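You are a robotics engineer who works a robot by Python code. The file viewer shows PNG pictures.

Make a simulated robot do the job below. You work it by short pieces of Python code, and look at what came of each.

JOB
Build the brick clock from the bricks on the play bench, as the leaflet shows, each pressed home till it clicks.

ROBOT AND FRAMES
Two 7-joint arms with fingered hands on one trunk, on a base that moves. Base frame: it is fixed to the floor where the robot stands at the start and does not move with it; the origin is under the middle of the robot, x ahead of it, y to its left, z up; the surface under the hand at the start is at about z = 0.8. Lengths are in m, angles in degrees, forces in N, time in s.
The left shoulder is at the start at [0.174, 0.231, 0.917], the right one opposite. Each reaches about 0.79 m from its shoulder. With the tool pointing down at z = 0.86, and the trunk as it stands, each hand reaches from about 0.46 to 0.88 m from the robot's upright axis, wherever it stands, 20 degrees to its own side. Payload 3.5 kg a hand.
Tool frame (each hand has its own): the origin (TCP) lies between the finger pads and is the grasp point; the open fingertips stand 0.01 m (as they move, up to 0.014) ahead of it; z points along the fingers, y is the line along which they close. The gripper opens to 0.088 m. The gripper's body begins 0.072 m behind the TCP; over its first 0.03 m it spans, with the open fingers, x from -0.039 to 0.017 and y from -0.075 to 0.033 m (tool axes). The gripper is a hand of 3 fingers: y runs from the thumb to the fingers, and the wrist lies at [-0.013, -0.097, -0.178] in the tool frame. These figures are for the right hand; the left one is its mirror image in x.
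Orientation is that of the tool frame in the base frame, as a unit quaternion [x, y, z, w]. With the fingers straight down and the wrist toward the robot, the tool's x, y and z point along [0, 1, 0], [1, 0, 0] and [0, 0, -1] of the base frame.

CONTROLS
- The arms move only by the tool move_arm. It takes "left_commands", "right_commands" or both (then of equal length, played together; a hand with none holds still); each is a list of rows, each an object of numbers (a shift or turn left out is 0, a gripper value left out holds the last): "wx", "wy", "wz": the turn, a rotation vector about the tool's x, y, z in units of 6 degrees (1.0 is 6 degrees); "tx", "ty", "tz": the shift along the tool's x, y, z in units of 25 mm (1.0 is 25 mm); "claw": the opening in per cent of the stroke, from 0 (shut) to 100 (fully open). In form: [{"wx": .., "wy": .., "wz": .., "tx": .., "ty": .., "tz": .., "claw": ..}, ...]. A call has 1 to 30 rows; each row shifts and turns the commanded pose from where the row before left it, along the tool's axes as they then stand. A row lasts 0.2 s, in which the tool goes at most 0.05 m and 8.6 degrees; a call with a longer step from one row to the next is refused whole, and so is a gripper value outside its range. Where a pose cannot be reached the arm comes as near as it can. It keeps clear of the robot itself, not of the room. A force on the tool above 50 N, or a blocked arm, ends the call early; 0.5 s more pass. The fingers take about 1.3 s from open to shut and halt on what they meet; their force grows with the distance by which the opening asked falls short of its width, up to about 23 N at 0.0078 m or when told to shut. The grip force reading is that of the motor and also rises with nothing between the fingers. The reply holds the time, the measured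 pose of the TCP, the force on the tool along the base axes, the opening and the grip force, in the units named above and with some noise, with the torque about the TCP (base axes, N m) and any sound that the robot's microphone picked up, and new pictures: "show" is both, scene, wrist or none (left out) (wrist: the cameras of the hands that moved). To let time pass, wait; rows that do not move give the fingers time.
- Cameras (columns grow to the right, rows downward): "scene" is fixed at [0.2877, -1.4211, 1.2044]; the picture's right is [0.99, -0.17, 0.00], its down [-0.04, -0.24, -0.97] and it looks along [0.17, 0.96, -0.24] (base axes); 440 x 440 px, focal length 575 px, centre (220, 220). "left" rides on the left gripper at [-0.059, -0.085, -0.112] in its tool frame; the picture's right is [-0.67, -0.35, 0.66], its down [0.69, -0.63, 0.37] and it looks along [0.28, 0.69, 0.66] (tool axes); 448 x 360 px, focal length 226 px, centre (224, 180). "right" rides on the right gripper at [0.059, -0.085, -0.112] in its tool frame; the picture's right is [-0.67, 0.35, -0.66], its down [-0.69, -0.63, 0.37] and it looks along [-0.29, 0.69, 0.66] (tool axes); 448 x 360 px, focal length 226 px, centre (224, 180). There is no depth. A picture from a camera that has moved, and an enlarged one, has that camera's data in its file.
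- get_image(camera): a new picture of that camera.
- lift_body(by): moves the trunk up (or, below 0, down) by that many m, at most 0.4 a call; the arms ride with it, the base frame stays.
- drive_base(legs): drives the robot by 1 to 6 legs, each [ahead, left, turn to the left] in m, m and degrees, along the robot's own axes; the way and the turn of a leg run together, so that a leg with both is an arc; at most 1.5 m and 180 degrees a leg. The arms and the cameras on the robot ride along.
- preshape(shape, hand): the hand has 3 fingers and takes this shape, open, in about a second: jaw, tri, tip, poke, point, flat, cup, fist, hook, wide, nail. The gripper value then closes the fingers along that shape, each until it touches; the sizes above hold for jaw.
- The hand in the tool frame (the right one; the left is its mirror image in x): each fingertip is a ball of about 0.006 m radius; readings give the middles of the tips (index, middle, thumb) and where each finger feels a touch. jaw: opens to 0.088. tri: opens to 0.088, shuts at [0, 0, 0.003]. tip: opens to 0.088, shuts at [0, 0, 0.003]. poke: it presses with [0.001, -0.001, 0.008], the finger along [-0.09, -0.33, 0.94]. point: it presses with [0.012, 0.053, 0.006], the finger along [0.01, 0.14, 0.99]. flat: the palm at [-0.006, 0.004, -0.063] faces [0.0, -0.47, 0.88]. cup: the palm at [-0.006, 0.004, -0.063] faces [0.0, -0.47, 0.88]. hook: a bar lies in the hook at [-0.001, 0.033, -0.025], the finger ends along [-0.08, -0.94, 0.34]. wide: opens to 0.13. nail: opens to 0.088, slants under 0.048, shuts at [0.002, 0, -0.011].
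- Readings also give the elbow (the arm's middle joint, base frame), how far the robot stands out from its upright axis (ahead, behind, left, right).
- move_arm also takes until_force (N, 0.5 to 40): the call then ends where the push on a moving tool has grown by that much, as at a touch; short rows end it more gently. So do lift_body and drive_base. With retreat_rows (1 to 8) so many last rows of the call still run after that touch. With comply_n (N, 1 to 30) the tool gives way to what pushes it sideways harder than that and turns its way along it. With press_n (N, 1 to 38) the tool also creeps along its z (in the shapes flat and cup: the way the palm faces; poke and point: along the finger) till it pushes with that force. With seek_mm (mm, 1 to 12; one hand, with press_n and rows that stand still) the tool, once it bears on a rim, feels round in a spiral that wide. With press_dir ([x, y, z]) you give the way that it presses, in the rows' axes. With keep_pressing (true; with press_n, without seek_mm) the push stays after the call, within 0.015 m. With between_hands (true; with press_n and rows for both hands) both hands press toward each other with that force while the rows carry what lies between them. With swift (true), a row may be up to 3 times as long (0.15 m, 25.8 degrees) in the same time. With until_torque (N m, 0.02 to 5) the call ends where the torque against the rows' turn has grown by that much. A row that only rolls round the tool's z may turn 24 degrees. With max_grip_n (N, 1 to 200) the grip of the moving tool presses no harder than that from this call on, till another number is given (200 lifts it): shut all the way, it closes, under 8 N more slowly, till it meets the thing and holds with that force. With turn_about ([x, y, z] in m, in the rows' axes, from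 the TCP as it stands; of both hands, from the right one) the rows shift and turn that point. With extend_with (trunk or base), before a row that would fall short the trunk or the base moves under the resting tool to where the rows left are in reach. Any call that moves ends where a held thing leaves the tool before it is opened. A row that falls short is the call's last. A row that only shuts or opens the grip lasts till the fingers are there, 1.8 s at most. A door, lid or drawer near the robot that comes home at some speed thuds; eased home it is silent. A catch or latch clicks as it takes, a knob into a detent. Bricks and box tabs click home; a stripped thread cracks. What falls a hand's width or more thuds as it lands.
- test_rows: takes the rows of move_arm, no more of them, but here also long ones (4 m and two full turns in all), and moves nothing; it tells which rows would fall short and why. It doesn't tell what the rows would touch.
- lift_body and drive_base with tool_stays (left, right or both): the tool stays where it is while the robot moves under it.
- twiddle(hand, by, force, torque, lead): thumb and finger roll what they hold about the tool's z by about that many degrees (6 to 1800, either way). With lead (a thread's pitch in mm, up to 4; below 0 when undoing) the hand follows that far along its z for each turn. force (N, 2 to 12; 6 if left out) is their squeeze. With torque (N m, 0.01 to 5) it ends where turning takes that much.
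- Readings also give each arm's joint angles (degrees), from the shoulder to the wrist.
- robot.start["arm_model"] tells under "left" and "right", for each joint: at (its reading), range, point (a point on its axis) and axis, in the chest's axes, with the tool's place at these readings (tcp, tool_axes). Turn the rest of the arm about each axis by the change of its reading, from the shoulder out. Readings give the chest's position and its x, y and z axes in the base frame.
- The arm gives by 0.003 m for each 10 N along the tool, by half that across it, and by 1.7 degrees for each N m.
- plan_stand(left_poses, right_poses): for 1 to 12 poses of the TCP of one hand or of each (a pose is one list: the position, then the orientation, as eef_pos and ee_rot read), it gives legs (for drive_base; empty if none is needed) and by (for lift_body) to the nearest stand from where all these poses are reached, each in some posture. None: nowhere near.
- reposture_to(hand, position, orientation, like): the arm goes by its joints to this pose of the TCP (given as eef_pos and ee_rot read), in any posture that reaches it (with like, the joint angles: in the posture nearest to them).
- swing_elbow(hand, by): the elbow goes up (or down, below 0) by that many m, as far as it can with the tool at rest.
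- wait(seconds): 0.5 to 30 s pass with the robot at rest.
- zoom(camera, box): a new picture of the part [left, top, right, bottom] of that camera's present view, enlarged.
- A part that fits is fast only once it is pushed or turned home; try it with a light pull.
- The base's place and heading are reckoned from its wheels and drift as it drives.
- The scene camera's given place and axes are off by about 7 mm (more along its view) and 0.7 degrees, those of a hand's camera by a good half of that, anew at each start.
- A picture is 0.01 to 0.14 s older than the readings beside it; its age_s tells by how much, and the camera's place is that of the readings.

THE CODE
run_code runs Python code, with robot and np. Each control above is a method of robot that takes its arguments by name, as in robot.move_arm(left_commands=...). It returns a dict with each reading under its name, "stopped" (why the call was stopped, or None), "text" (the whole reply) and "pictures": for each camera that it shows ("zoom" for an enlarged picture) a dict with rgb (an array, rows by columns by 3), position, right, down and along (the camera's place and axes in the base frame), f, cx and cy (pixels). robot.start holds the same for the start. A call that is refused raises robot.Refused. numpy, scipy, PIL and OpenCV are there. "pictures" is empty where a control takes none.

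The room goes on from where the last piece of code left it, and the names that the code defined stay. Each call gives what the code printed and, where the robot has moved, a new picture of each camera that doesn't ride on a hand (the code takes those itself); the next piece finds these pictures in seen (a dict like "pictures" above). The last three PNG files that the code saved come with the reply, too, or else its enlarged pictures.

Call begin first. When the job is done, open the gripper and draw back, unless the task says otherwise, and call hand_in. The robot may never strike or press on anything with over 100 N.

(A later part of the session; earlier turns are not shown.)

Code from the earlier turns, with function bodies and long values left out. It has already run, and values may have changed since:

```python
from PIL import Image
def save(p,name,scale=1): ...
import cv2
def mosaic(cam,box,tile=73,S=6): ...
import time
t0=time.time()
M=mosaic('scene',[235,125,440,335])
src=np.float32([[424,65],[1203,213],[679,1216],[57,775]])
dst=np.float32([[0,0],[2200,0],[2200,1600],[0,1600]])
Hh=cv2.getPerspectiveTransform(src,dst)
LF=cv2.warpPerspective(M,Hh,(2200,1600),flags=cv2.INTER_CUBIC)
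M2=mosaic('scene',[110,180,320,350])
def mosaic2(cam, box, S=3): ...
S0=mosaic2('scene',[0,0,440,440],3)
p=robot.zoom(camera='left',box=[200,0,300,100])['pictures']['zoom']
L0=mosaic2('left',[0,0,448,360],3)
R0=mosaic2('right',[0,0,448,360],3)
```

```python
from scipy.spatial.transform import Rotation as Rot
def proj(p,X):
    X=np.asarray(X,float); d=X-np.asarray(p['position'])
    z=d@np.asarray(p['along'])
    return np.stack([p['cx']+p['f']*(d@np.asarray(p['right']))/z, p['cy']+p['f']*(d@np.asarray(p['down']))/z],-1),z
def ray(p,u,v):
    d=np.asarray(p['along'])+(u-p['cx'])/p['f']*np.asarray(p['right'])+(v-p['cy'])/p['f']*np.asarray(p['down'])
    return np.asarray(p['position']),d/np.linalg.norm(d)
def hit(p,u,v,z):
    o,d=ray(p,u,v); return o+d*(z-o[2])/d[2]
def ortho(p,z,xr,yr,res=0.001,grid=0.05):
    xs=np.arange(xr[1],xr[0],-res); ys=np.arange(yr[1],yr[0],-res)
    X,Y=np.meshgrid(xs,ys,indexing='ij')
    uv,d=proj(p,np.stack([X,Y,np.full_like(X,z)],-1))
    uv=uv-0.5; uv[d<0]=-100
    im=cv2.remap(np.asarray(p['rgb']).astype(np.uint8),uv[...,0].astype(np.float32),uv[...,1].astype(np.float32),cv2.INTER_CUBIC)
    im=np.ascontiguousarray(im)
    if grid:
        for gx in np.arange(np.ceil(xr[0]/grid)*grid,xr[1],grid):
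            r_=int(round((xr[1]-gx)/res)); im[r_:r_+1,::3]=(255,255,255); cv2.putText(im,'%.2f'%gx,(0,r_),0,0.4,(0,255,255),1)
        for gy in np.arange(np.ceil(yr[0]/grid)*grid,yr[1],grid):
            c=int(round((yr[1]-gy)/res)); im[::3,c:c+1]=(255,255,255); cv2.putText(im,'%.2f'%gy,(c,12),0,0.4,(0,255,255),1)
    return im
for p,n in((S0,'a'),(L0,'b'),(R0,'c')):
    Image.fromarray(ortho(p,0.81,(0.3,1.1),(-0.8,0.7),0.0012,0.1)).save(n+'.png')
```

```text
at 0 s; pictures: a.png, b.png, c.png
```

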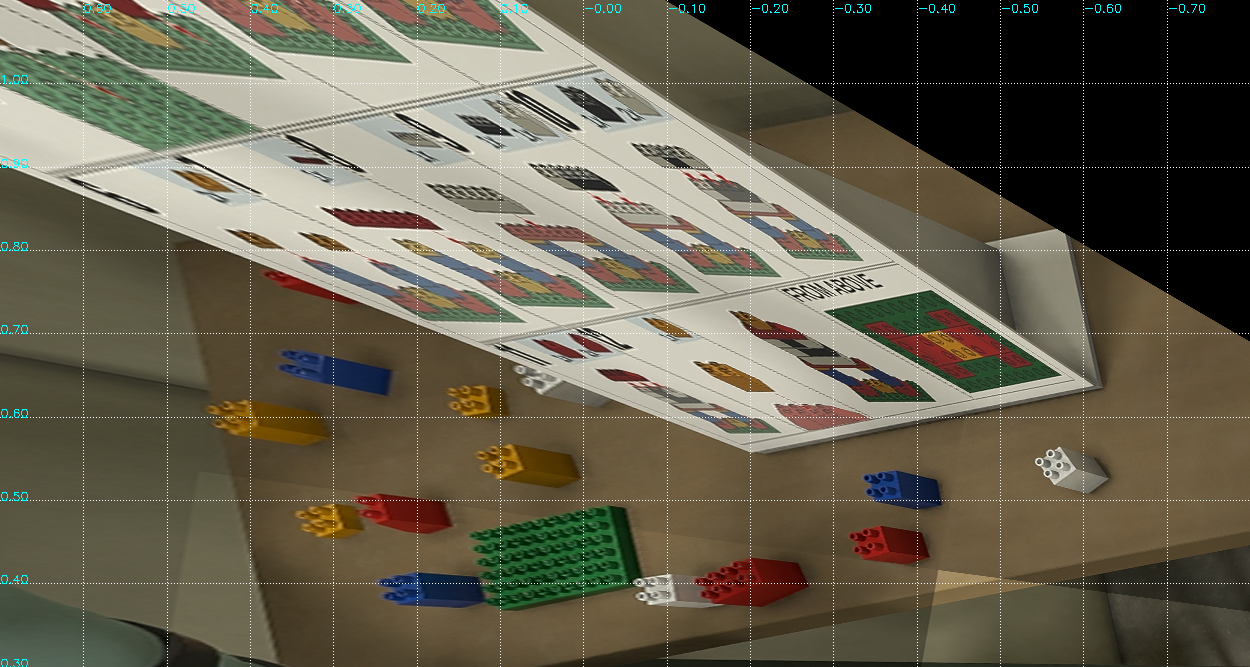

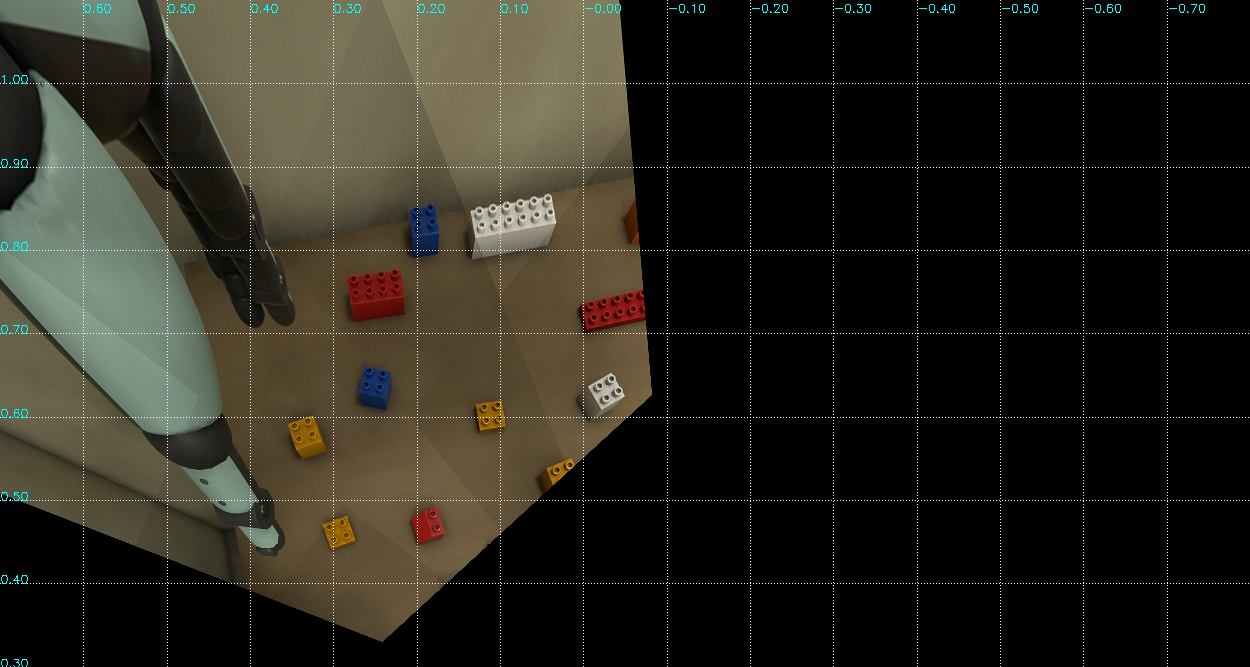

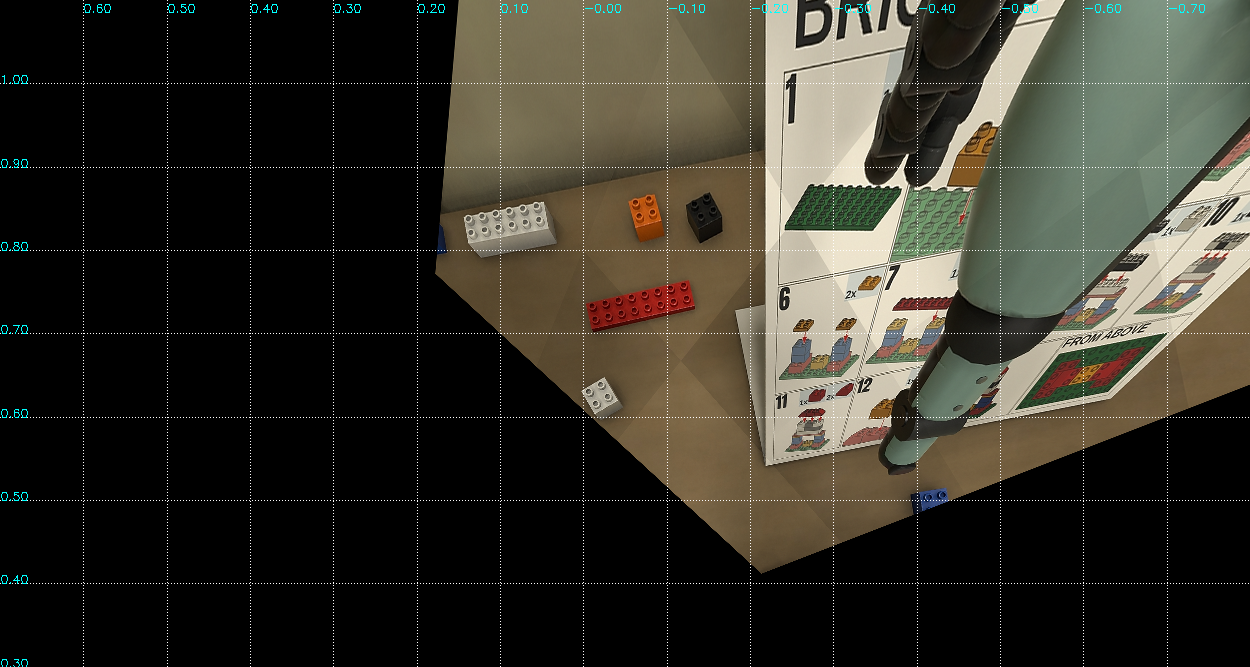

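```python
def tri(obs):
    A=np.zeros((3,3));b=np.zeros(3)
    for p,u,v in obs:
        o,d=ray(p,u,v); P=np.eye(3)-np.outer(d,d); A+=P; b+=P@o
    X=np.linalg.solve(A,b)
    res=[np.linalg.norm((np.eye(3)-np.outer(d,d))@(X-o)) for o,d in [ray(*x) for x in obs]]
    return X,res
np.set_printoptions(precision=4,suppress=True,linewidth=150)
print('leaflet TL',tri([(S0,916,408),(R0,697,292)]))
print('leaflet BL',tri([(S0,734,765),(R0,283,773)]))
print('leaflet BR',tri([(S0,1045,983),(R0,826,1003)]))
print('white 2x6 corner',tri([(L0,785,234),(R0,160,40)]))
print('yplate',tri([(L0,920,740),(S0,553,615)]))

ST={'r':robot.start}
def upd(r):
    if 'left_eef_pos' in r: ST['r']=r
    return r
def pose(h,r=None):
    r=r or ST['r']
    return np.array(r[h+'_eef_pos'],float),Rot.from_quat(r[h+'_ee_rot'])
RD=Rot.from_matrix(np.array([[0,1,0],[1,0,0],[0,0,-1]],float).T)
def down(yaw=0,pitch=0,roll=0):
    # yaw about base z; pitch about tool x ; roll about tool y
    return Rot.from_euler('z',yaw,degrees=True)*RD*Rot.from_euler('x',pitch,degrees=True)*Rot.from_euler('y',roll,degrees=True)
def mkrows(p0,R0_,p1,R1,step=0.03,astep=6,n=None,ease=False):
    rv=(R0_.inv()*R1).as_rotvec()
    if n is None: n=max(1,int(np.ceil(max(np.linalg.norm(p1-p0)/step,np.degrees(np.linalg.norm(rv))/astep))))
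    rows=[];pp=p0;Rp=R0_
    for i in range(1,n+1):
        s=i/n
        p=p0+(p1-p0)*s; R=R0_*Rot.from_rotvec(rv*s)
        t=Rp.inv().apply(p-pp)/0.025; w=np.degrees((Rp.inv()*R).as_rotvec())/6
        rows.append(dict(tx=float(t[0]),ty=float(t[1]),tz=float(t[2]),wx=float(w[0]),wy=float(w[1]),wz=float(w[2])))
        pp=p;Rp=R
    return rows
def brief(h,r=None):
    r=r or ST['r']; p,R=pose(h,r)
    e=(R*RD.inv()).as_euler('zyx',degrees=True)
    snd=[l for l in r['text'].split('\n') if 'sound' in l.lower() or 'click' in l.lower() or 'thud' in l.lower() or 'heard' in l.lower()]
    print(h,'t=%.1f'%r['clock'],p,'ypr',np.round(e,1),'F',r[h+'_wrist_force'],'op',r[h+'_opening'],'gf',r[h+'_finger_force'],'stop:',r['stopped'],snd if snd else '')
def mv(h,rows,**k):
    return upd(robot.move_arm(**{h+'_commands':rows},**k))
def test(h,p1,R1,frm=None):
    p0,R0_=frm or pose(h)
    rows=mkrows(p0,R0_,np.array(p1,float),R1,step=0.04,astep=8)
    if len(rows)>30: rows=mkrows(p0,R0_,np.array(p1,float),R1,n=30)
    return robot.test_rows(**{h+'_commands':rows})
r=upd(robot.wait(seconds=0.5)); print(r['text'])
print(test('right',[0.65,-0.08,1.1],down(-20)))
```

```text
leaflet TL (array([ 0.6938, -0.1887,  1.0701]), [np.float64(0.003824576701950117), np.float64(0.0038245767019500173)])
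leaflet BL (array([ 0.5476, -0.219 ,  0.8125]), [np.float64(0.006475016324019715), np.float64(0.006475016324019839)])
leaflet BR (array([ 0.6266, -0.63  ,  0.8155]), [np.float64(0.005539394482355993), np.float64(0.005539394482355811)])
white 2x6 corner (array([0.8326, 0.1378, 0.8185]), [np.float64(0.0005815725709247906), np.float64(0.0005815725709251444)])
yplate (array([0.4762, 0.2824, 0.8212]), [np.float64(0.0010664983581045548), np.float64(0.001066498358104519)])
clock: 0.5
left_eef_pos: [0.4462, 0.2677, 1.019]
left_ee_rot: [0.707, 0.708, 0.0, -0.001]
left_wrist_force: [0.1, -0.9, 0.2]
left_mean force: [-0.07, -0.29, 0.08]
left_ft_torque: [0.0, -0.02, -0.05]
left_opening: 0.0878
left_finger_force: 0.1
left_shape: jaw
left_fingertips: [[-0.0052, 0.049, 0.0029], [0.0088, 0.049, 0.0038], [-0.0003, -0.0497, 0.0015]]
left_joint angles: [125.0, 97.9, -34.8, 122.6, 158.8, -139.1, 112.6]
left_elbow: [0.2757, 0.4952, 1.02]
right_eef_pos: [0.5336, -0.2307, 1.086]
right_ee_rot: [0.707, 0.708, -0.001, 0.0]
right_wrist_force: [-0.5, 0.2, 0.0]
right_mean force: [-0.54, -0.33, -0.31]
right_ft_torque: [-0.01, -0.03, 0.02]
right_opening: 0.0874
right_finger_force: 0.0
right_shape: jaw
right_fingertips: [[0.0051, 0.0486, 0.0023], [-0.0088, 0.0493, 0.0026], [0.0003, -0.0498, 0.0005]]
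right_joint angles: [146.4, 80.6, -59.1, 97.5, 148.8, -139.8, 104.4]
right_elbow: [0.3365, -0.4335, 1.0763]
trunk travel left (down, up): [-0.025, 0.43]
robot x, y, heading: [-0.0014, 0.0018, 0.0]
stands out: [0.598, 0.249, 0.565, 0.507]
chest position: [0.114, 0.0005, 0.9156]
chest axes: [[0.8841, -0.0002, -0.4674], [0.0, 1.0, -0.0003], [0.4674, 0.0003, 0.8841]]
{'stopped': None, 'text': 'every row is in reach\nright fingertips at the last pose, as now bent (base frame): [[0.697, -0.094, 1.1], [0.693, -0.107, 1.099], [0.602, -0.064, 1.101]]', 'every row is in reach': '', 'right fingertips at the last pose, as now bent (base frame)': [[0.697, -0.094, 1.1], [0.693, -0.107, 1.099], [0.602, -0.064, 1.101]], 'pictures': {}}
at 1 s; pictures: scene
```

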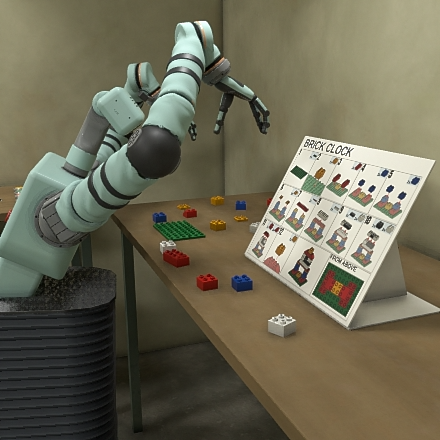

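```python
def go(h,p1,R1=None,step=0.03,astep=6,check=True,claw=None,**k):
    p0,R0_=pose(h); p1=np.array(p1,float); R1=R0_ if R1 is None else R1
    rows=mkrows(p0,R0_,p1,R1,step,astep)
    if claw is not None:
        for x in rows: x['claw']=claw
    if check:
        t=test(h,p1,R1)
        if 'every row is in reach' not in t['text']:
            print('NOT REACHABLE',t['text']); return None
    for i in range(0,len(rows),30):
        r=mv(h,rows[i:i+30],**k)
        if r['stopped']: print('STOPPED',r['stopped']); break
    return r
go('right',[0.55,-0.08,1.10],down(0)); brief('right')
go('right',[0.68,-0.03,1.08],down(-10)); brief('right')
R1=mosaic2('right',[0,0,448,360],2); save(R1,'a.png')
```

```text
right t=2.8 [ 0.5487 -0.0835  1.1029] ypr [ 0.1  0.1 -0.1] F [-0.4, -0.5, 0.4] op 0.0875 gf 0.0 stop: None 
right t=4.4 [ 0.6814 -0.0288  1.0797] ypr [-10.2  -0.2   0.1] F [0.5, -0.4, -0.2] op 0.0875 gf 0.1 stop: None
at 4 s; pictures: scene, a.png
```

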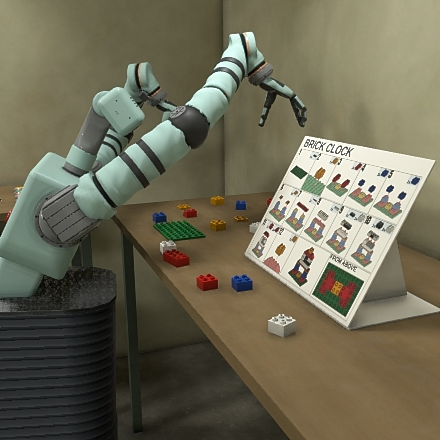

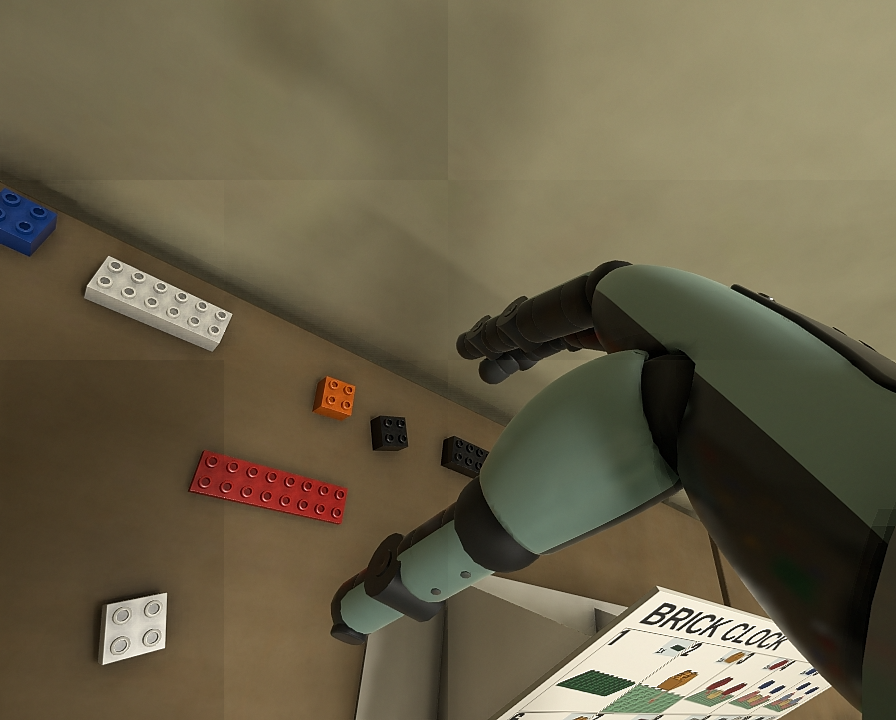

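```python
go('right',[0.70,-0.05,1.10],down(-50)); brief('right')
print(ST['r']['right_joint angles'],ST['r']['right_elbow'])
R2=mosaic2('right',[0,0,448,360],2); save(R2,'a.png')
Image.fromarray(ortho(R2,0.81,(0.5,1.1),(-0.8,0.3),0.001,0.1)).save('b.png')
```

```text
NOT REACHABLE right hand would fall short: row 3, 4, 5 (row 3: the arm is stretched; short by 0.005 m and 6.0 degrees; no clear posture reaches the last pose from here; it does with the base 0.1 m ahead and 0.0 to the left and the trunk moved by 0.15; it does with the tool turned by [19.0, -23.0, 0.0] degrees about the base axes; with extend_with the robot looks for a place from which the rows are in reach)
right fingertips at the last pose, as now bent (base frame): [[0.735, -0.084, 1.098], [0.725, -0.094, 1.097], [0.667, -0.011, 1.099]]
right t=4.4 [ 0.6814 -0.0288  1.0797] ypr [-10.2  -0.2   0.1] F [0.5, -0.4, -0.2] op 0.0875 gf 0.1 stop: None 
[149.0, 31.4, -62.5, 44.4, 115.9, -130.4, 97.5] [0.4208, -0.1982, 1.0932]
at 4 s; pictures: scene, a.png, b.png
```

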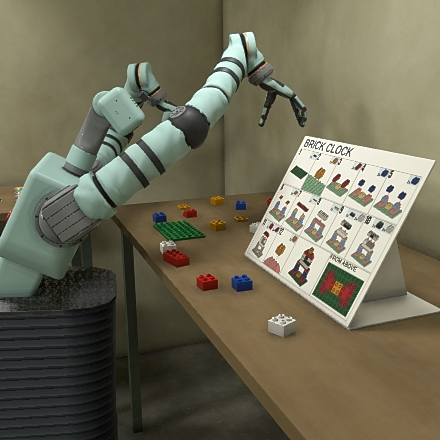

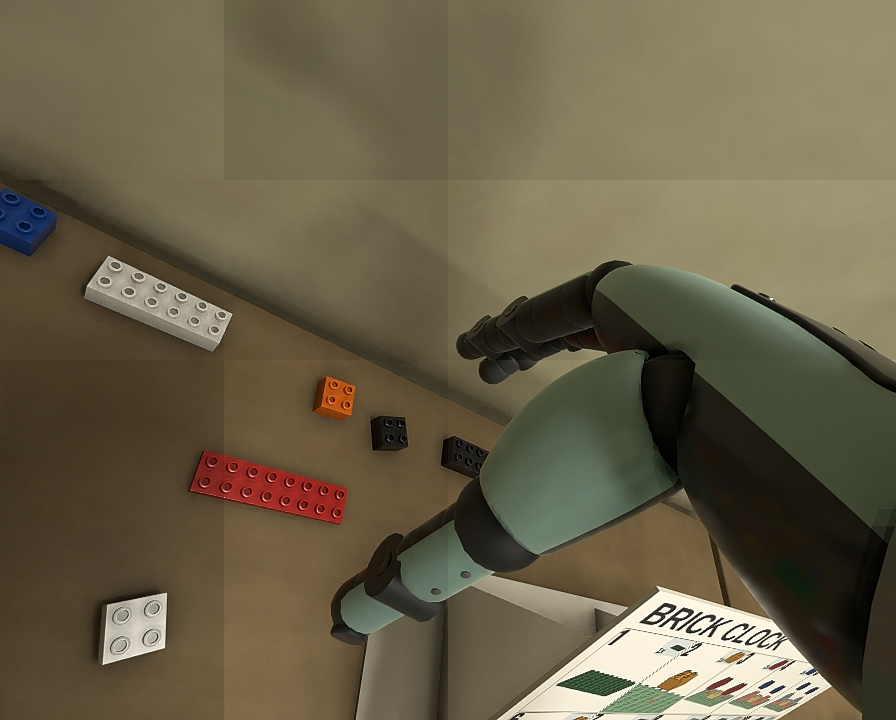

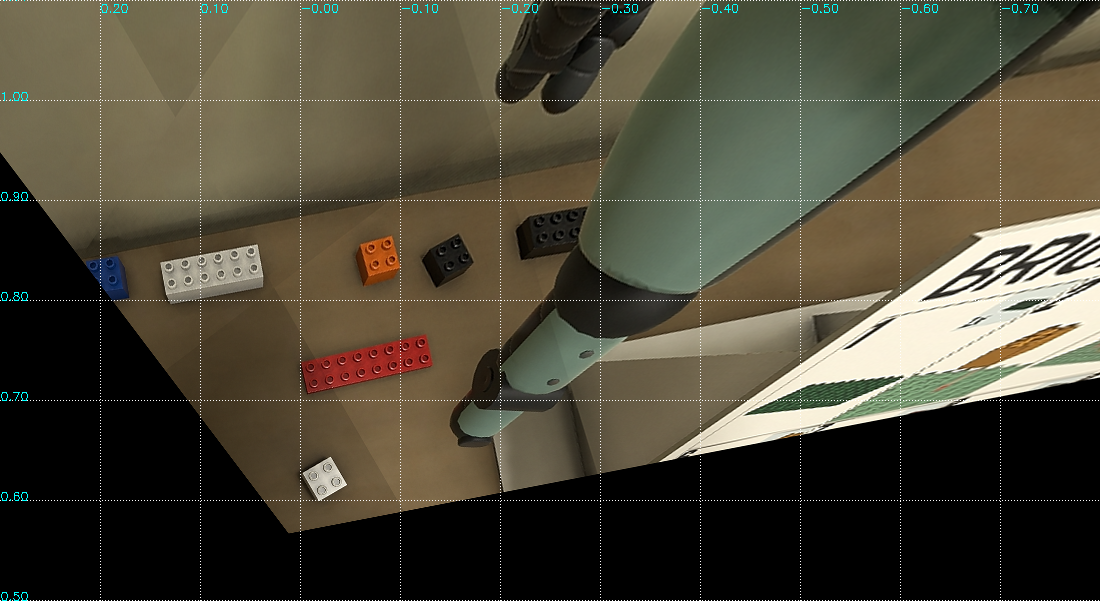

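```python
CAM={'right':dict(t=np.array([0.059,-0.085,-0.112]),M=np.array([[-0.67,0.35,-0.66],[-0.69,-0.63,0.37],[-0.29,0.69,0.66]])),
     'left':dict(t=np.array([-0.059,-0.085,-0.112]),M=np.array([[-0.67,-0.35,0.66],[0.69,-0.63,0.37],[0.28,0.69,0.66]]))}
def predict(h,p,R,X):
    c=CAM[h]; d=R.inv().apply(np.array(X)-np.array(p))-c['t']; q=d@c['M'].T
    return np.stack([224+226*q[...,0]/q[...,2],180+226*q[...,1]/q[...,2]],-1)
for p,o in (([0.70,-0.08,1.12],(-25,0,-25)),([0.70,-0.08,1.12],(-25,0,25)),([0.68,-0.08,1.12],(-20,-15,-25)),([0.72,-0.08,1.12],(-20,0,-35))):
    R=down(*o); print(o,R.apply([0,0,1]),predict('right',p,R,[[0.87,-0.3,0.8],[0.9,-0.45,0.8],[0.95,-0.6,0.8]]).round().tolist(),test('right',p,R)['text'][:200])
```

```text
(-25, 0, -25) [-0.1786 -0.383  -0.9063] [[158.0, 174.0], [195.0, 189.0], [221.0, 193.0]] right hand would fall short: row 2, 3, 4 (row 2: the arm is stretched; short by 0.014 m and 6.0 degrees; no clear posture reaches the last pose from here; it does with the base 0.1 m ahead and 0.0 to 
(-25, 0, 25) [ 0.1786  0.383  -0.9063] [[263.0, 235.0], [311.0, 230.0], [348.0, 220.0]] every row is in reach
right fingertips at the last pose, as now bent (base frame): [[0.746, -0.095, 1.12], [0.742, -0.107, 1.113], [0.654, -0.058, 1.119]]
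(-20, -15, -25) [ 0.0759 -0.4774 -0.8754] [[123.0, 203.0], [161.0, 218.0], [187.0, 222.0]] every row is in reach
right fingertips at the last pose, as now bent (base frame): [[0.726, -0.093, 1.129], [0.722, -0.105, 1.134], [0.634, -0.064, 1.106]]
(-20, 0, -35) [-0.1962 -0.539  -0.8192] [[137.0, 173.0], [172.0, 192.0], [198.0, 200.0]] right hand would fall short: row 2, 3, 4, 5 (row 2: the arm is stretched; short by 0.013 m and 6.0 degrees; no clear posture reaches the last pose from here; it does with the base 0.141 m ahead and 0.
at 4 s; pictures: scene
```

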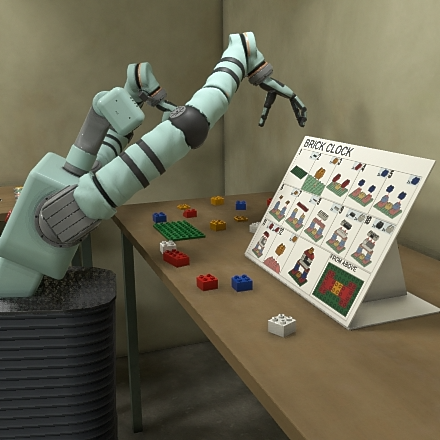

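```python
go('right',[0.68,-0.05,1.13],down(-20,-15,-25)); brief('right')
R2=mosaic2('right',[0,0,448,360],2); save(R2,'a.png')
Image.fromarray(ortho(R2,0.81,(0.5,1.1),(-0.9,0.2),0.001,0.1)).save('b.png')
```

```text
NOT REACHABLE right hand would fall short: row 3, 4 (row 3: the arm would meet the robot's body; short by 0.005 m and 3.0 degrees; the last pose is in reach with the trunk moved by 0.05 m; with extend_with the robot looks for a place from which the rows are in reach)
right fingertips at the last pose, as now bent (base frame): [[0.726, -0.063, 1.139], [0.722, -0.075, 1.144], [0.634, -0.034, 1.116]]
right t=4.4 [ 0.6814 -0.0288  1.0797] ypr [-10.2  -0.2   0.1] F [0.5, -0.4, -0.2] op 0.0875 gf 0.1 stop: None
at 4 s; pictures: scene, a.png, b.png
```

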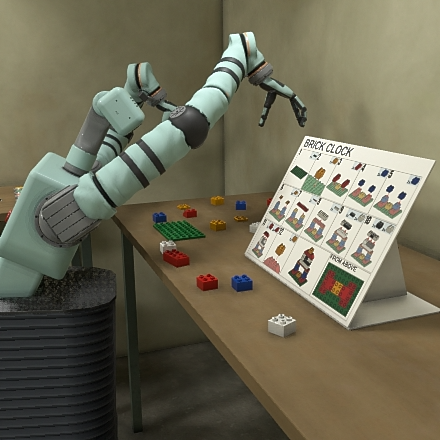

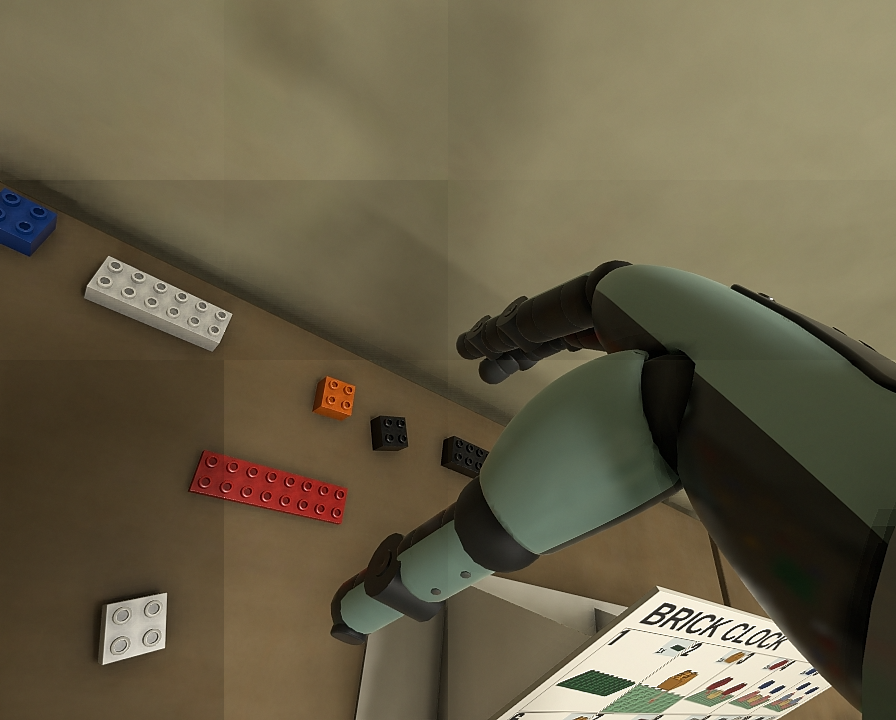

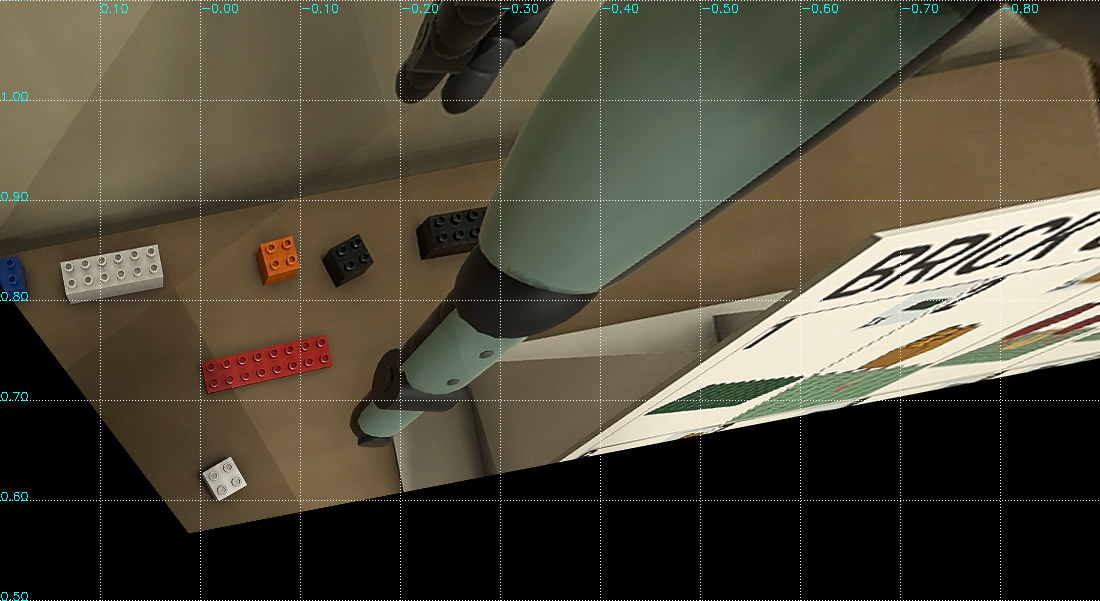

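```python
class Bad(Exception): pass
def go(h,p1,R1=None,step=0.03,astep=6,check=True,claw=None,**k):
    p0,R0_=pose(h); p1=np.array(p1,float); R1=R0_ if R1 is None else R1
    rows=mkrows(p0,R0_,p1,R1,step,astep)
    if claw is not None:
        for x in rows: x['claw']=claw
    if check:
        t=test(h,p1,R1)
        if 'every row is in reach' not in t['text']:
            raise Bad('NOT REACHABLE '+t['text'])
    for i in range(0,len(rows),30):
        r=mv(h,rows[i:i+30],**k)
        if r['stopped']:
            if 'until_force' in k: break
            brief(h); raise Bad('STOPPED '+str(r['stopped']))
    return r
go('right',[0.68,-0.08,1.12],down(-20,-15,-25)); brief('right')
R2=mosaic2('right',[0,0,448,360],2); save(R2,'a.png')
Image.fromarray(ortho(R2,0.81,(0.5,1.1),(-0.9,0.2),0.001,0.1)).save('b.png')
```

```text
right t=6.7 [ 0.6803 -0.0798  1.1191] ypr [-24.3  -4.2 -28.6] F [0.4, 0.3, 0.0] op 0.0875 gf 0.1 stop: None
at 7 s; pictures: scene, a.png, b.png
```

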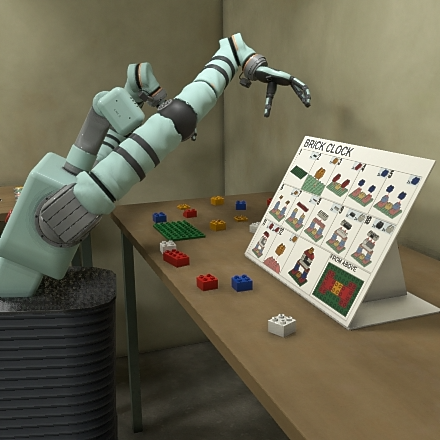

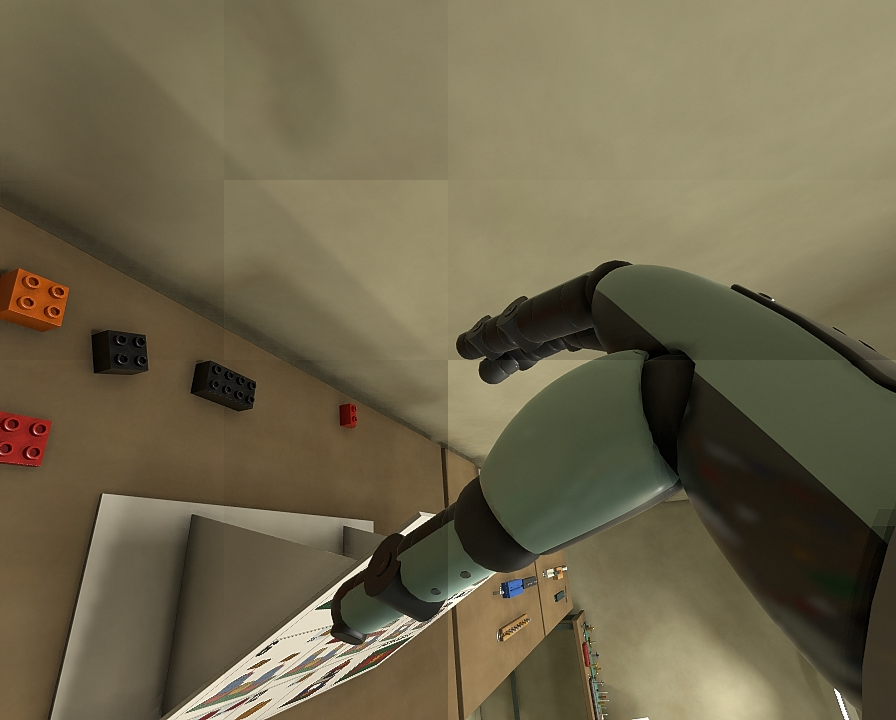

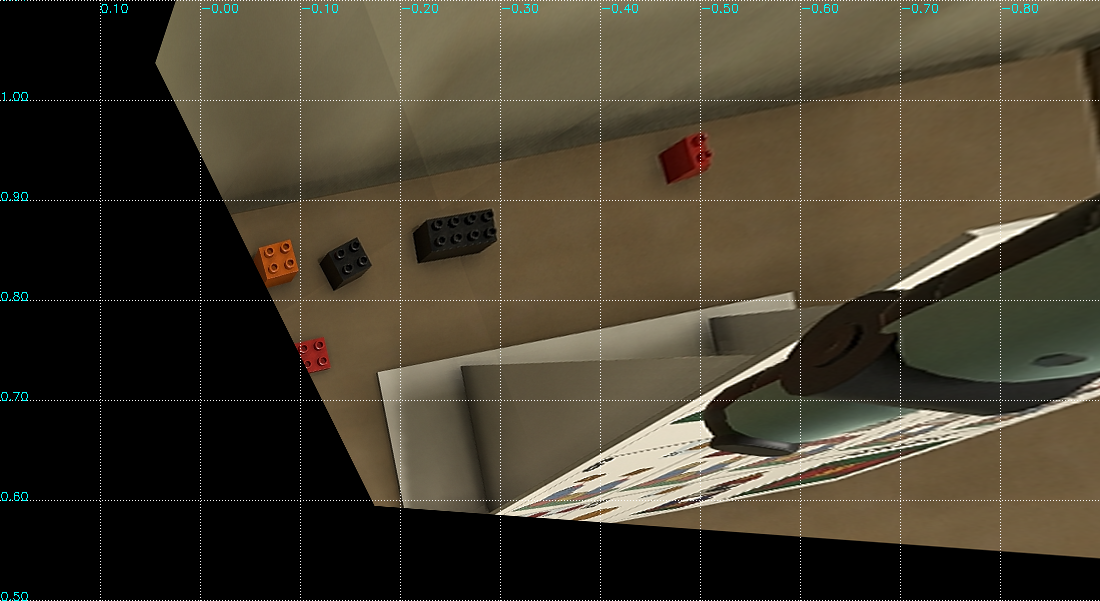

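```python
go('right',[0.55,-0.15,1.09],down(0)); brief('right')
for p,o in (([0.42,0.33,1.05],(60,0,0)),([0.40,0.35,1.05],(80,0,0)),([0.42,0.33,1.05],(45,0,30)),([0.42,0.33,1.05],(70,0,20))):
    R=down(*o); print(o,predict('left',p,R,[[0.1,0.5,0.8],[0.0,0.4,0.8],[0.2,0.7,0.8]]).round().tolist(),test('left',p,R)['text'][:200])
```

```text
right t=9.2 [ 0.5496 -0.1496  1.0909] ypr [-0.3 -0.3 -0. ] F [0.2, 0.1, -0.2] op 0.0875 gf 0.0 stop: None 
(60, 0, 0) [[186.0, 391.0], [192.0, 523.0], [162.0, 279.0]] left hand would fall short: row 4, 5, 6, 7, 8 (row 4: joint 1, 5 at its end (1 is at the shoulder); short by 0.008 m and 7.0 degrees; the last pose is in reach with the trunk moved by 0.05 m; with ext
(80, 0, 0) [[186.0, 316.0], [173.0, 405.0], [182.0, 219.0]] left hand would fall short: row 4, 5, 6, 7, 8, 9, 10 (row 4: joint 1, 5 at its end (1 is at the shoulder); short by 0.009 m and 8.0 degrees; another posture of the arm reaches the last pose; with exte
(45, 0, 30) [[331.0, 393.0], [408.0, 537.0], [260.0, 292.0]] left hand would fall short: row 3, 4, 5, 6, 7 (row 3: joint 1, 5 at its end (1 is at the shoulder); short by 0.011 m and 7.0 degrees; another posture of the arm reaches the last pose; with extend_with
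(70, 0, 20) [[249.0, 320.0], [263.0, 405.0], [219.0, 231.0]] left hand would fall short: row 3, 4, 5, 6, 7, 8, 9, 10 (row 3: joint 1, 5 at its end (1 is at the shoulder); short by 0.004 m and 3.0 degrees; another posture of the arm reaches the last pose; with e
at 9 s; pictures: scene
```

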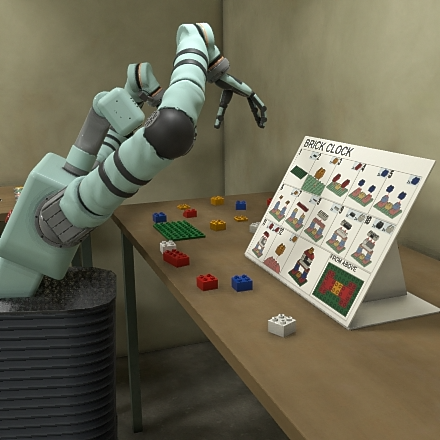

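```python
AM=robot.start['arm_model']
def fk(h,q,chest=None):
    m=AM[h]; r=ST['r']
    cp,cA=chest if chest is not None else (np.array(r['chest position']),np.array(r['chest axes']))
    R=np.eye(3);t=np.zeros(3);pts=[];axs=[]
    for i in range(7):
        a=np.array(m['axis'][i]);a=a/np.linalg.norm(a);p=np.array(m['point'][i])
        pts.append(R@p+t);axs.append(R@a)
        Ri=Rot.from_rotvec(a*np.radians(q[i]-m['at'][i])).as_matrix()
        t=t+R@(p-Ri@p);R=R@Ri
    tcp=R@np.array(m['tcp'])+t; TA=R@np.array(m['tool_axes']).T
    C=cA.T
    return cp+C@tcp, C@TA, cp+np.array(pts)@C.T, np.array(axs)@C.T
for h in('left','right'):
    o=fk(h,ST['r'][h+'_joint angles']); print(o[0],ST['r'][h+'_eef_pos']); print(o[2])
r=upd(robot.lift_body(by=0.15)); print(r['text'])
```

```text
[0.4423 0.267  1.0224] [0.446, 0.2673, 1.0195]
[[0.147  0.1733 0.8978]
 [0.1754 0.2314 0.9168]
 [0.2019 0.3141 0.9417]
 [0.2758 0.496  1.0236]
 [0.3071 0.438  1.0933]
 [0.3446 0.2797 1.1998]
 [0.378  0.2797 1.1561]]
[ 0.5444 -0.1489  1.0946] [0.5496, -0.1496, 1.0909]
[[ 0.1471 -0.1727  0.8979]
 [ 0.1721 -0.229   0.9251]
 [ 0.2287 -0.2808  0.9729]
 [ 0.3675 -0.3788  1.1009]
 [ 0.4052 -0.3197  1.1664]
 [ 0.4459 -0.1613  1.2716]
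 [ 0.4794 -0.1614  1.2279]]
clock: 11.6
left_eef_pos: [0.4483, 0.2669, 1.1668]
left_ee_rot: [0.707, 0.707, -0.003, 0.0]
left_wrist_force: [-0.6, -0.5, -0.6]
left_ft_torque: [0.02, 0.03, 0.01]
left_opening: 0.0878
left_finger_force: 0.1
left_shape: jaw
left_fingertips: [[-0.0052, 0.049, 0.0029], [0.0088, 0.049, 0.0038], [-0.0003, -0.0497, 0.0015]]
left_joint angles: [106.8, 92.7, -48.8, 118.2, 133.9, -115.2, 92.1]
left_elbow: [0.205, 0.4938, 1.2121]
right_eef_pos: [0.5518, -0.1489, 1.2376]
right_ee_rot: [0.706, 0.708, 0.0, 0.0]
right_wrist_force: [0.1, -0.3, -0.1]
right_ft_torque: [-0.02, -0.02, -0.02]
right_opening: 0.0875
right_finger_force: 0.1
right_shape: jaw
right_fingertips: [[0.0051, 0.0486, 0.0023], [-0.0088, 0.0493, 0.0026], [0.0003, -0.0498, 0.0005]]
right_joint angles: [133.8, 63.1, -76.4, 84.5, 129.6, -111.4, 87.8]
right_elbow: [0.2941, -0.369, 1.2913]
trunk travel left (down, up): [-0.175, 0.28]
robot x, y, heading: [-0.0014, 0.0018, 0.0]
stands out: [0.615, 0.23, 0.558, 0.435]
chest position: [0.0374, 0.0014, 1.0931]
chest axes: [[0.9775, -0.0001, -0.2112], [0.0, 1.0, -0.0006], [0.2112, 0.0006, 0.9775]]
at 12 s; pictures: scene
```

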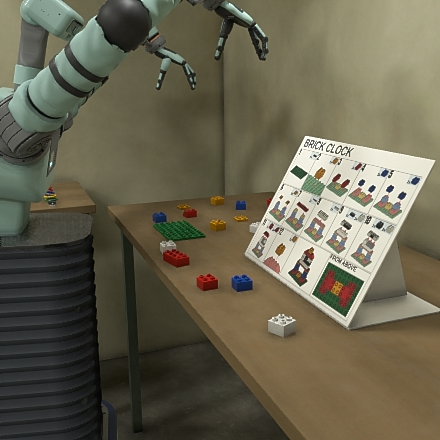

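```python
for p,o in (([0.40,0.35,1.12],(60,0,0)),([0.38,0.38,1.12],(80,0,0)),([0.36,0.40,1.12],(100,0,0)),([0.40,0.40,1.1],(90,0,-20))):
    R=down(*o); print(o,predict('left',p,R,[[0.1,0.4,0.8],[-0.1,0.35,0.8],[0.2,0.7,0.8]]).round().tolist(),test('left',p,R)['text'][:250])
```

```text
(60, 0, 0) [[262.0, 433.0], [234.0, 621.0], [191.0, 278.0]] every row is in reach
left fingertips at the last pose, as now bent (base frame): [[0.425, 0.39, 1.122], [0.414, 0.398, 1.121], [0.371, 0.306, 1.123]]
(80, 0, 0) [[245.0, 373.0], [192.0, 476.0], [210.0, 227.0]] left hand would fall short: row 10, 11 (row 10: joint 1, 7 at its end (1 is at the shoulder); short by 0.004 m and 2.0 degrees; another posture of the arm reaches the last pose; with extend_with the robot looks for a place from which the rows are in 
(100, 0, 0) [[238.0, 324.0], [178.0, 377.0], [236.0, 186.0]] left hand would fall short: row 10, 11, 12, 13 (row 10: joint 1, 7 at its end (1 is at the shoulder); short by 0.013 m and 8.0 degrees; another posture of the arm reaches the last pose; with extend_with the robot looks for a place from which the rows
(90, 0, -20) [[143.0, 397.0], [37.0, 502.0], [164.0, 227.0]] left hand would fall short: row 10, 11, 12 (row 10: joint 7 at its end (1 is at the shoulder); short by 0.01 m and 6.0 degrees; another posture of the arm reaches the last pose; with extend_with the robot looks for a place from which the rows are in
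at 12 s; pictures: scene
```

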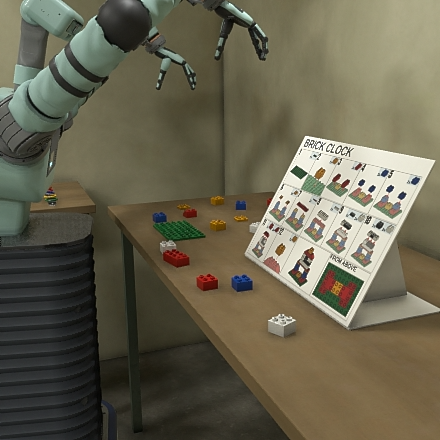

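```python
go('left',[0.38,0.35,1.14],down(65)); brief('left')
L1=mosaic2('left',[0,0,448,360],2); save(L1,'a.png')
```

```text
left t=14.9 [0.3759 0.3494 1.1425] ypr [65.2 -0.1  0.1] F [-0.4, 0.4, 0.8] op 0.0878 gf 0.2 stop: None
at 15 s; pictures: scene, a.png
```

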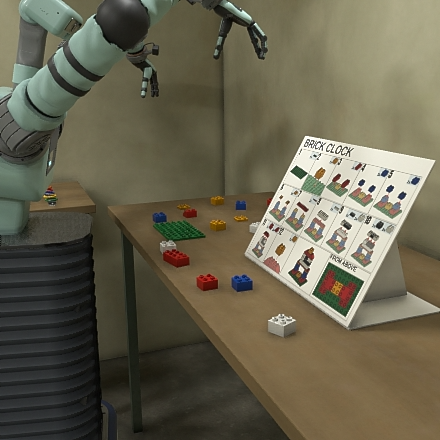

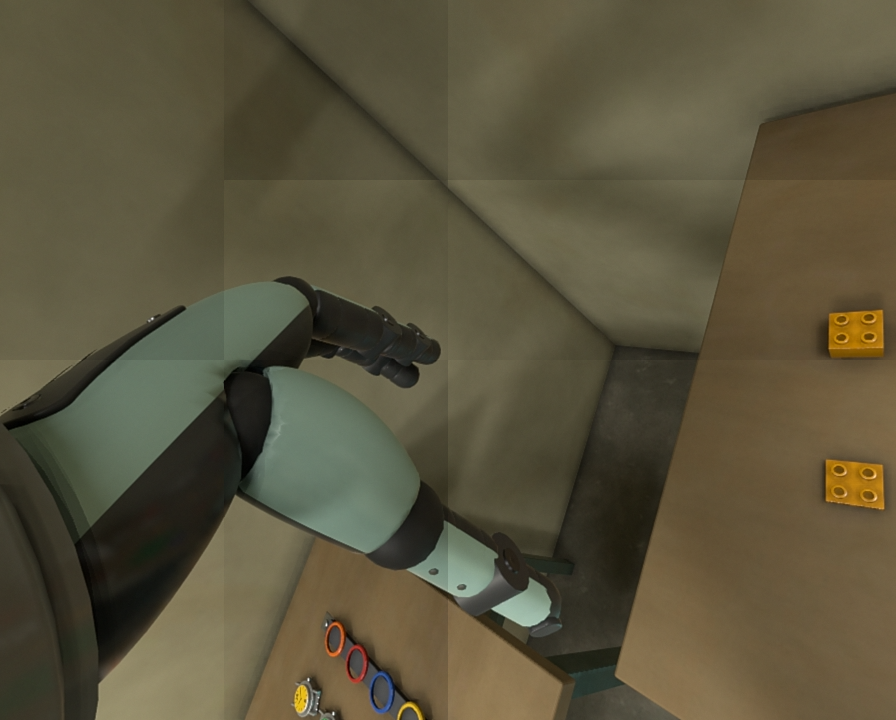

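```python
TH=np.radians(11); U=np.array([np.cos(TH),np.sin(TH),0]);V=np.array([-np.sin(TH),np.cos(TH),0])
def uv(X): X=np.array(X); return np.array([X@U,X@V,X[2]])
Sn=seen['scene']
X,res=tri([(L1,575,678),(Sn,95,206)]);print('side table corner',X,uv(X),res)
X,res=tri([(L1,615,676),(Sn,109,206)]);print('bench corner',X,uv(X),res)
for n,(a,b) in dict(benchback=(761,124),sideback=(316,535),sidec=(575,678),benchc=(615,676)).items():
    X=hit(L1,a,b,0.8);print(n,X,uv(X))
X=hit(L1,614,345,0);print('room corner',X,uv(X))
X=hit(L1,553,556,0);print('room',X,uv(X))
X=hit(L1,698,352,0);print('room',X,uv(X))
for px in [(335,648),(910,1318),(600,965)]:
    X=hit(S0,*px,0.8);print(X,uv(X))
```

```text
side table corner [0.2036 0.4071 0.8003] [0.2775 0.3607 0.8003] [np.float64(0.0006245256104141202), np.float64(0.0006245256104141809)]
bench corner [0.2412 0.3756 0.8083] [0.3084 0.3227 0.8083] [np.float64(0.0067696090920874395), np.float64(0.006769609092087373)]
benchback [0.7974 0.4882 0.8   ] [0.876  0.3271 0.8   ]
sideback [0.062  0.8577 0.8   ] [0.2245 0.8301 0.8   ]
sidec [0.2042 0.4071 0.8   ] [0.2781 0.3606 0.8   ]
benchc [0.231  0.3791 0.8   ] [0.2991 0.328  0.8   ]
room corner [ 0.7235  1.015  -0.    ] [ 0.9039  0.8583 -0.    ]
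room [ 0.0797  0.8827 -0.    ] [ 0.2467  0.8513 -0.    ]
room [0.7714 0.7762 0.    ] [0.9053 0.6147 0.    ]
[0.2565 0.2638 0.8   ] [0.3021 0.21   0.8   ]
[ 0.4811 -0.8689  0.8   ] [ 0.3065 -0.9448  0.8   ]
[ 0.4096 -0.5273  0.8   ] [ 0.3015 -0.5958  0.8   ]
at 15 s; pictures: none, as the robot has not moved
```

```python
go('left',[0.42,0.33,1.14],down(0)); brief('left')
r=upd(robot.drive_base(legs=[[0,0,11]])); print(r['text'])
def W(u,v,z): return u*U+v*V+np.array([0,0,z])
print(uv([0.43,0.04,0.8]))
for h in('right','left'):
  for u_,v_ in ((0.43,-0.04),(0.5,-0.04),(0.43,-0.1),(0.43,0.02)):
    print(h,u_,v_,test(h,W(u_,v_,0.83),down(11))['text'].split('\n')[0][:250])
```

```text
left t=17.4 [0.4206 0.3313 1.1424] ypr [-0.3 -0.1  0.1] F [0.7, 0.4, 0.2] op 0.0878 gf 0.0 stop: None 
clock: 18.6
left_eef_pos: [0.3483, 0.405, 1.1441]
left_ee_rot: [0.635, 0.773, 0.003, 0.001]
left_wrist_force: [-0.1, 0.0, -0.5]
left_ft_torque: [0.03, 0.0, 0.0]
left_opening: 0.0878
left_finger_force: 0.0
left_shape: jaw
left_fingertips: [[-0.0052, 0.049, 0.0029], [0.0088, 0.049, 0.0038], [-0.0003, -0.0497, 0.0015]]
left_joint angles: [148.3, 110.5, -100.5, 124.1, 128.0, -98.8, 73.3]
left_elbow: [0.0136, 0.5298, 1.2117]
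right_eef_pos: [0.5679, -0.0403, 1.2407]
right_ee_rot: [0.633, 0.774, 0.0, -0.001]
right_wrist_force: [0.5, 0.2, 1.3]
right_ft_torque: [0.01, 0.0, -0.03]
right_opening: 0.0875
right_finger_force: 0.1
right_shape: jaw
right_fingertips: [[0.0051, 0.0486, 0.0023], [-0.0088, 0.0493, 0.0026], [0.0003, -0.0498, 0.0005]]
right_joint angles: [133.5, 63.1, -76.4, 84.7, 129.4, -111.1, 87.8]
right_elbow: [0.3612, -0.3074, 1.2928]
trunk travel left (down, up): [-0.176, 0.279]
robot x, y, heading: [-0.0014, 0.0017, 11.4]
stands out: [0.613, 0.257, 0.589, 0.436]
chest position: [0.0349, 0.0066, 1.0948]
chest axes: [[0.9593, 0.1917, -0.2074], [-0.1959, 0.9806, 0.0001], [0.2034, 0.0405, 0.9783]]
[ 0.4297 -0.0428  0.8   ]
right 0.43 -0.04 every row is in reach
right 0.5 -0.04 every row is in reach
right 0.43 -0.1 every row is in reach
right 0.43 0.02 every row is in reach
left 0.43 -0.04 every row is in reach
left 0.5 -0.04 every row is in reach
left 0.43 -0.1 every row is in reach
left 0.43 0.02 every row is in reach
at 19 s; pictures: scene
```

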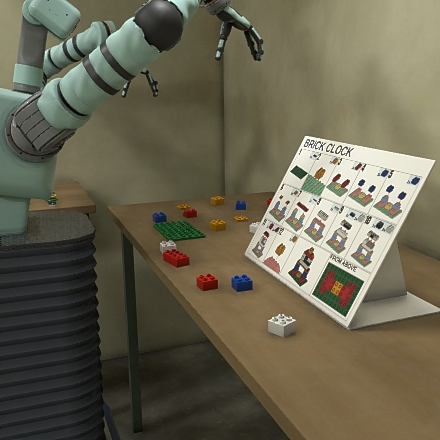

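```python
go('right',W(0.45,-0.12,1.05),down(11)); 
go('right',W(0.43,-0.08,0.90),down(11)); brief('right'); print(ST['r']['right_joint angles'],ST['r']['right_elbow'])
P1=mosaic2('right',[0,0,448,360],3); save(P1,'a.png')
ps=[]
for i in range(6):
    r=robot.get_image(camera='right'); ps.append(np.r_[r['pictures']['right']['position'],r['pictures']['right']['along']])
print(np.array(ps)); print(r.keys()); print(r['text'])
```

```text
right t=23.0 [0.4366 0.0009 0.9005] ypr [10.9  0.2 -0. ] F [0.0, 0.4, -0.5] op 0.0875 gf 0.0 stop: None 
[107.5, 55.3, -93.2, 136.4, 83.9, -98.2, 141.8] [0.4216, -0.2909, 1.1773]
[[ 0.3423  0.0435  1.0138  0.7333 -0.15   -0.6632]
 [ 0.3423  0.0435  1.0138  0.7333 -0.15   -0.6632]
 [ 0.3423  0.0435  1.0138  0.7333 -0.15   -0.6632]
 [ 0.3423  0.0435  1.0138  0.7333 -0.15   -0.6632]
 [ 0.3423  0.0435  1.0138  0.7333 -0.15   -0.6632]
 [ 0.3423  0.0435  1.0138  0.7333 -0.15   -0.6632]]
dict_keys(['stopped', 'text', 'taken', 'pictures'])
taken
at 23 s; pictures: scene, a.png
```

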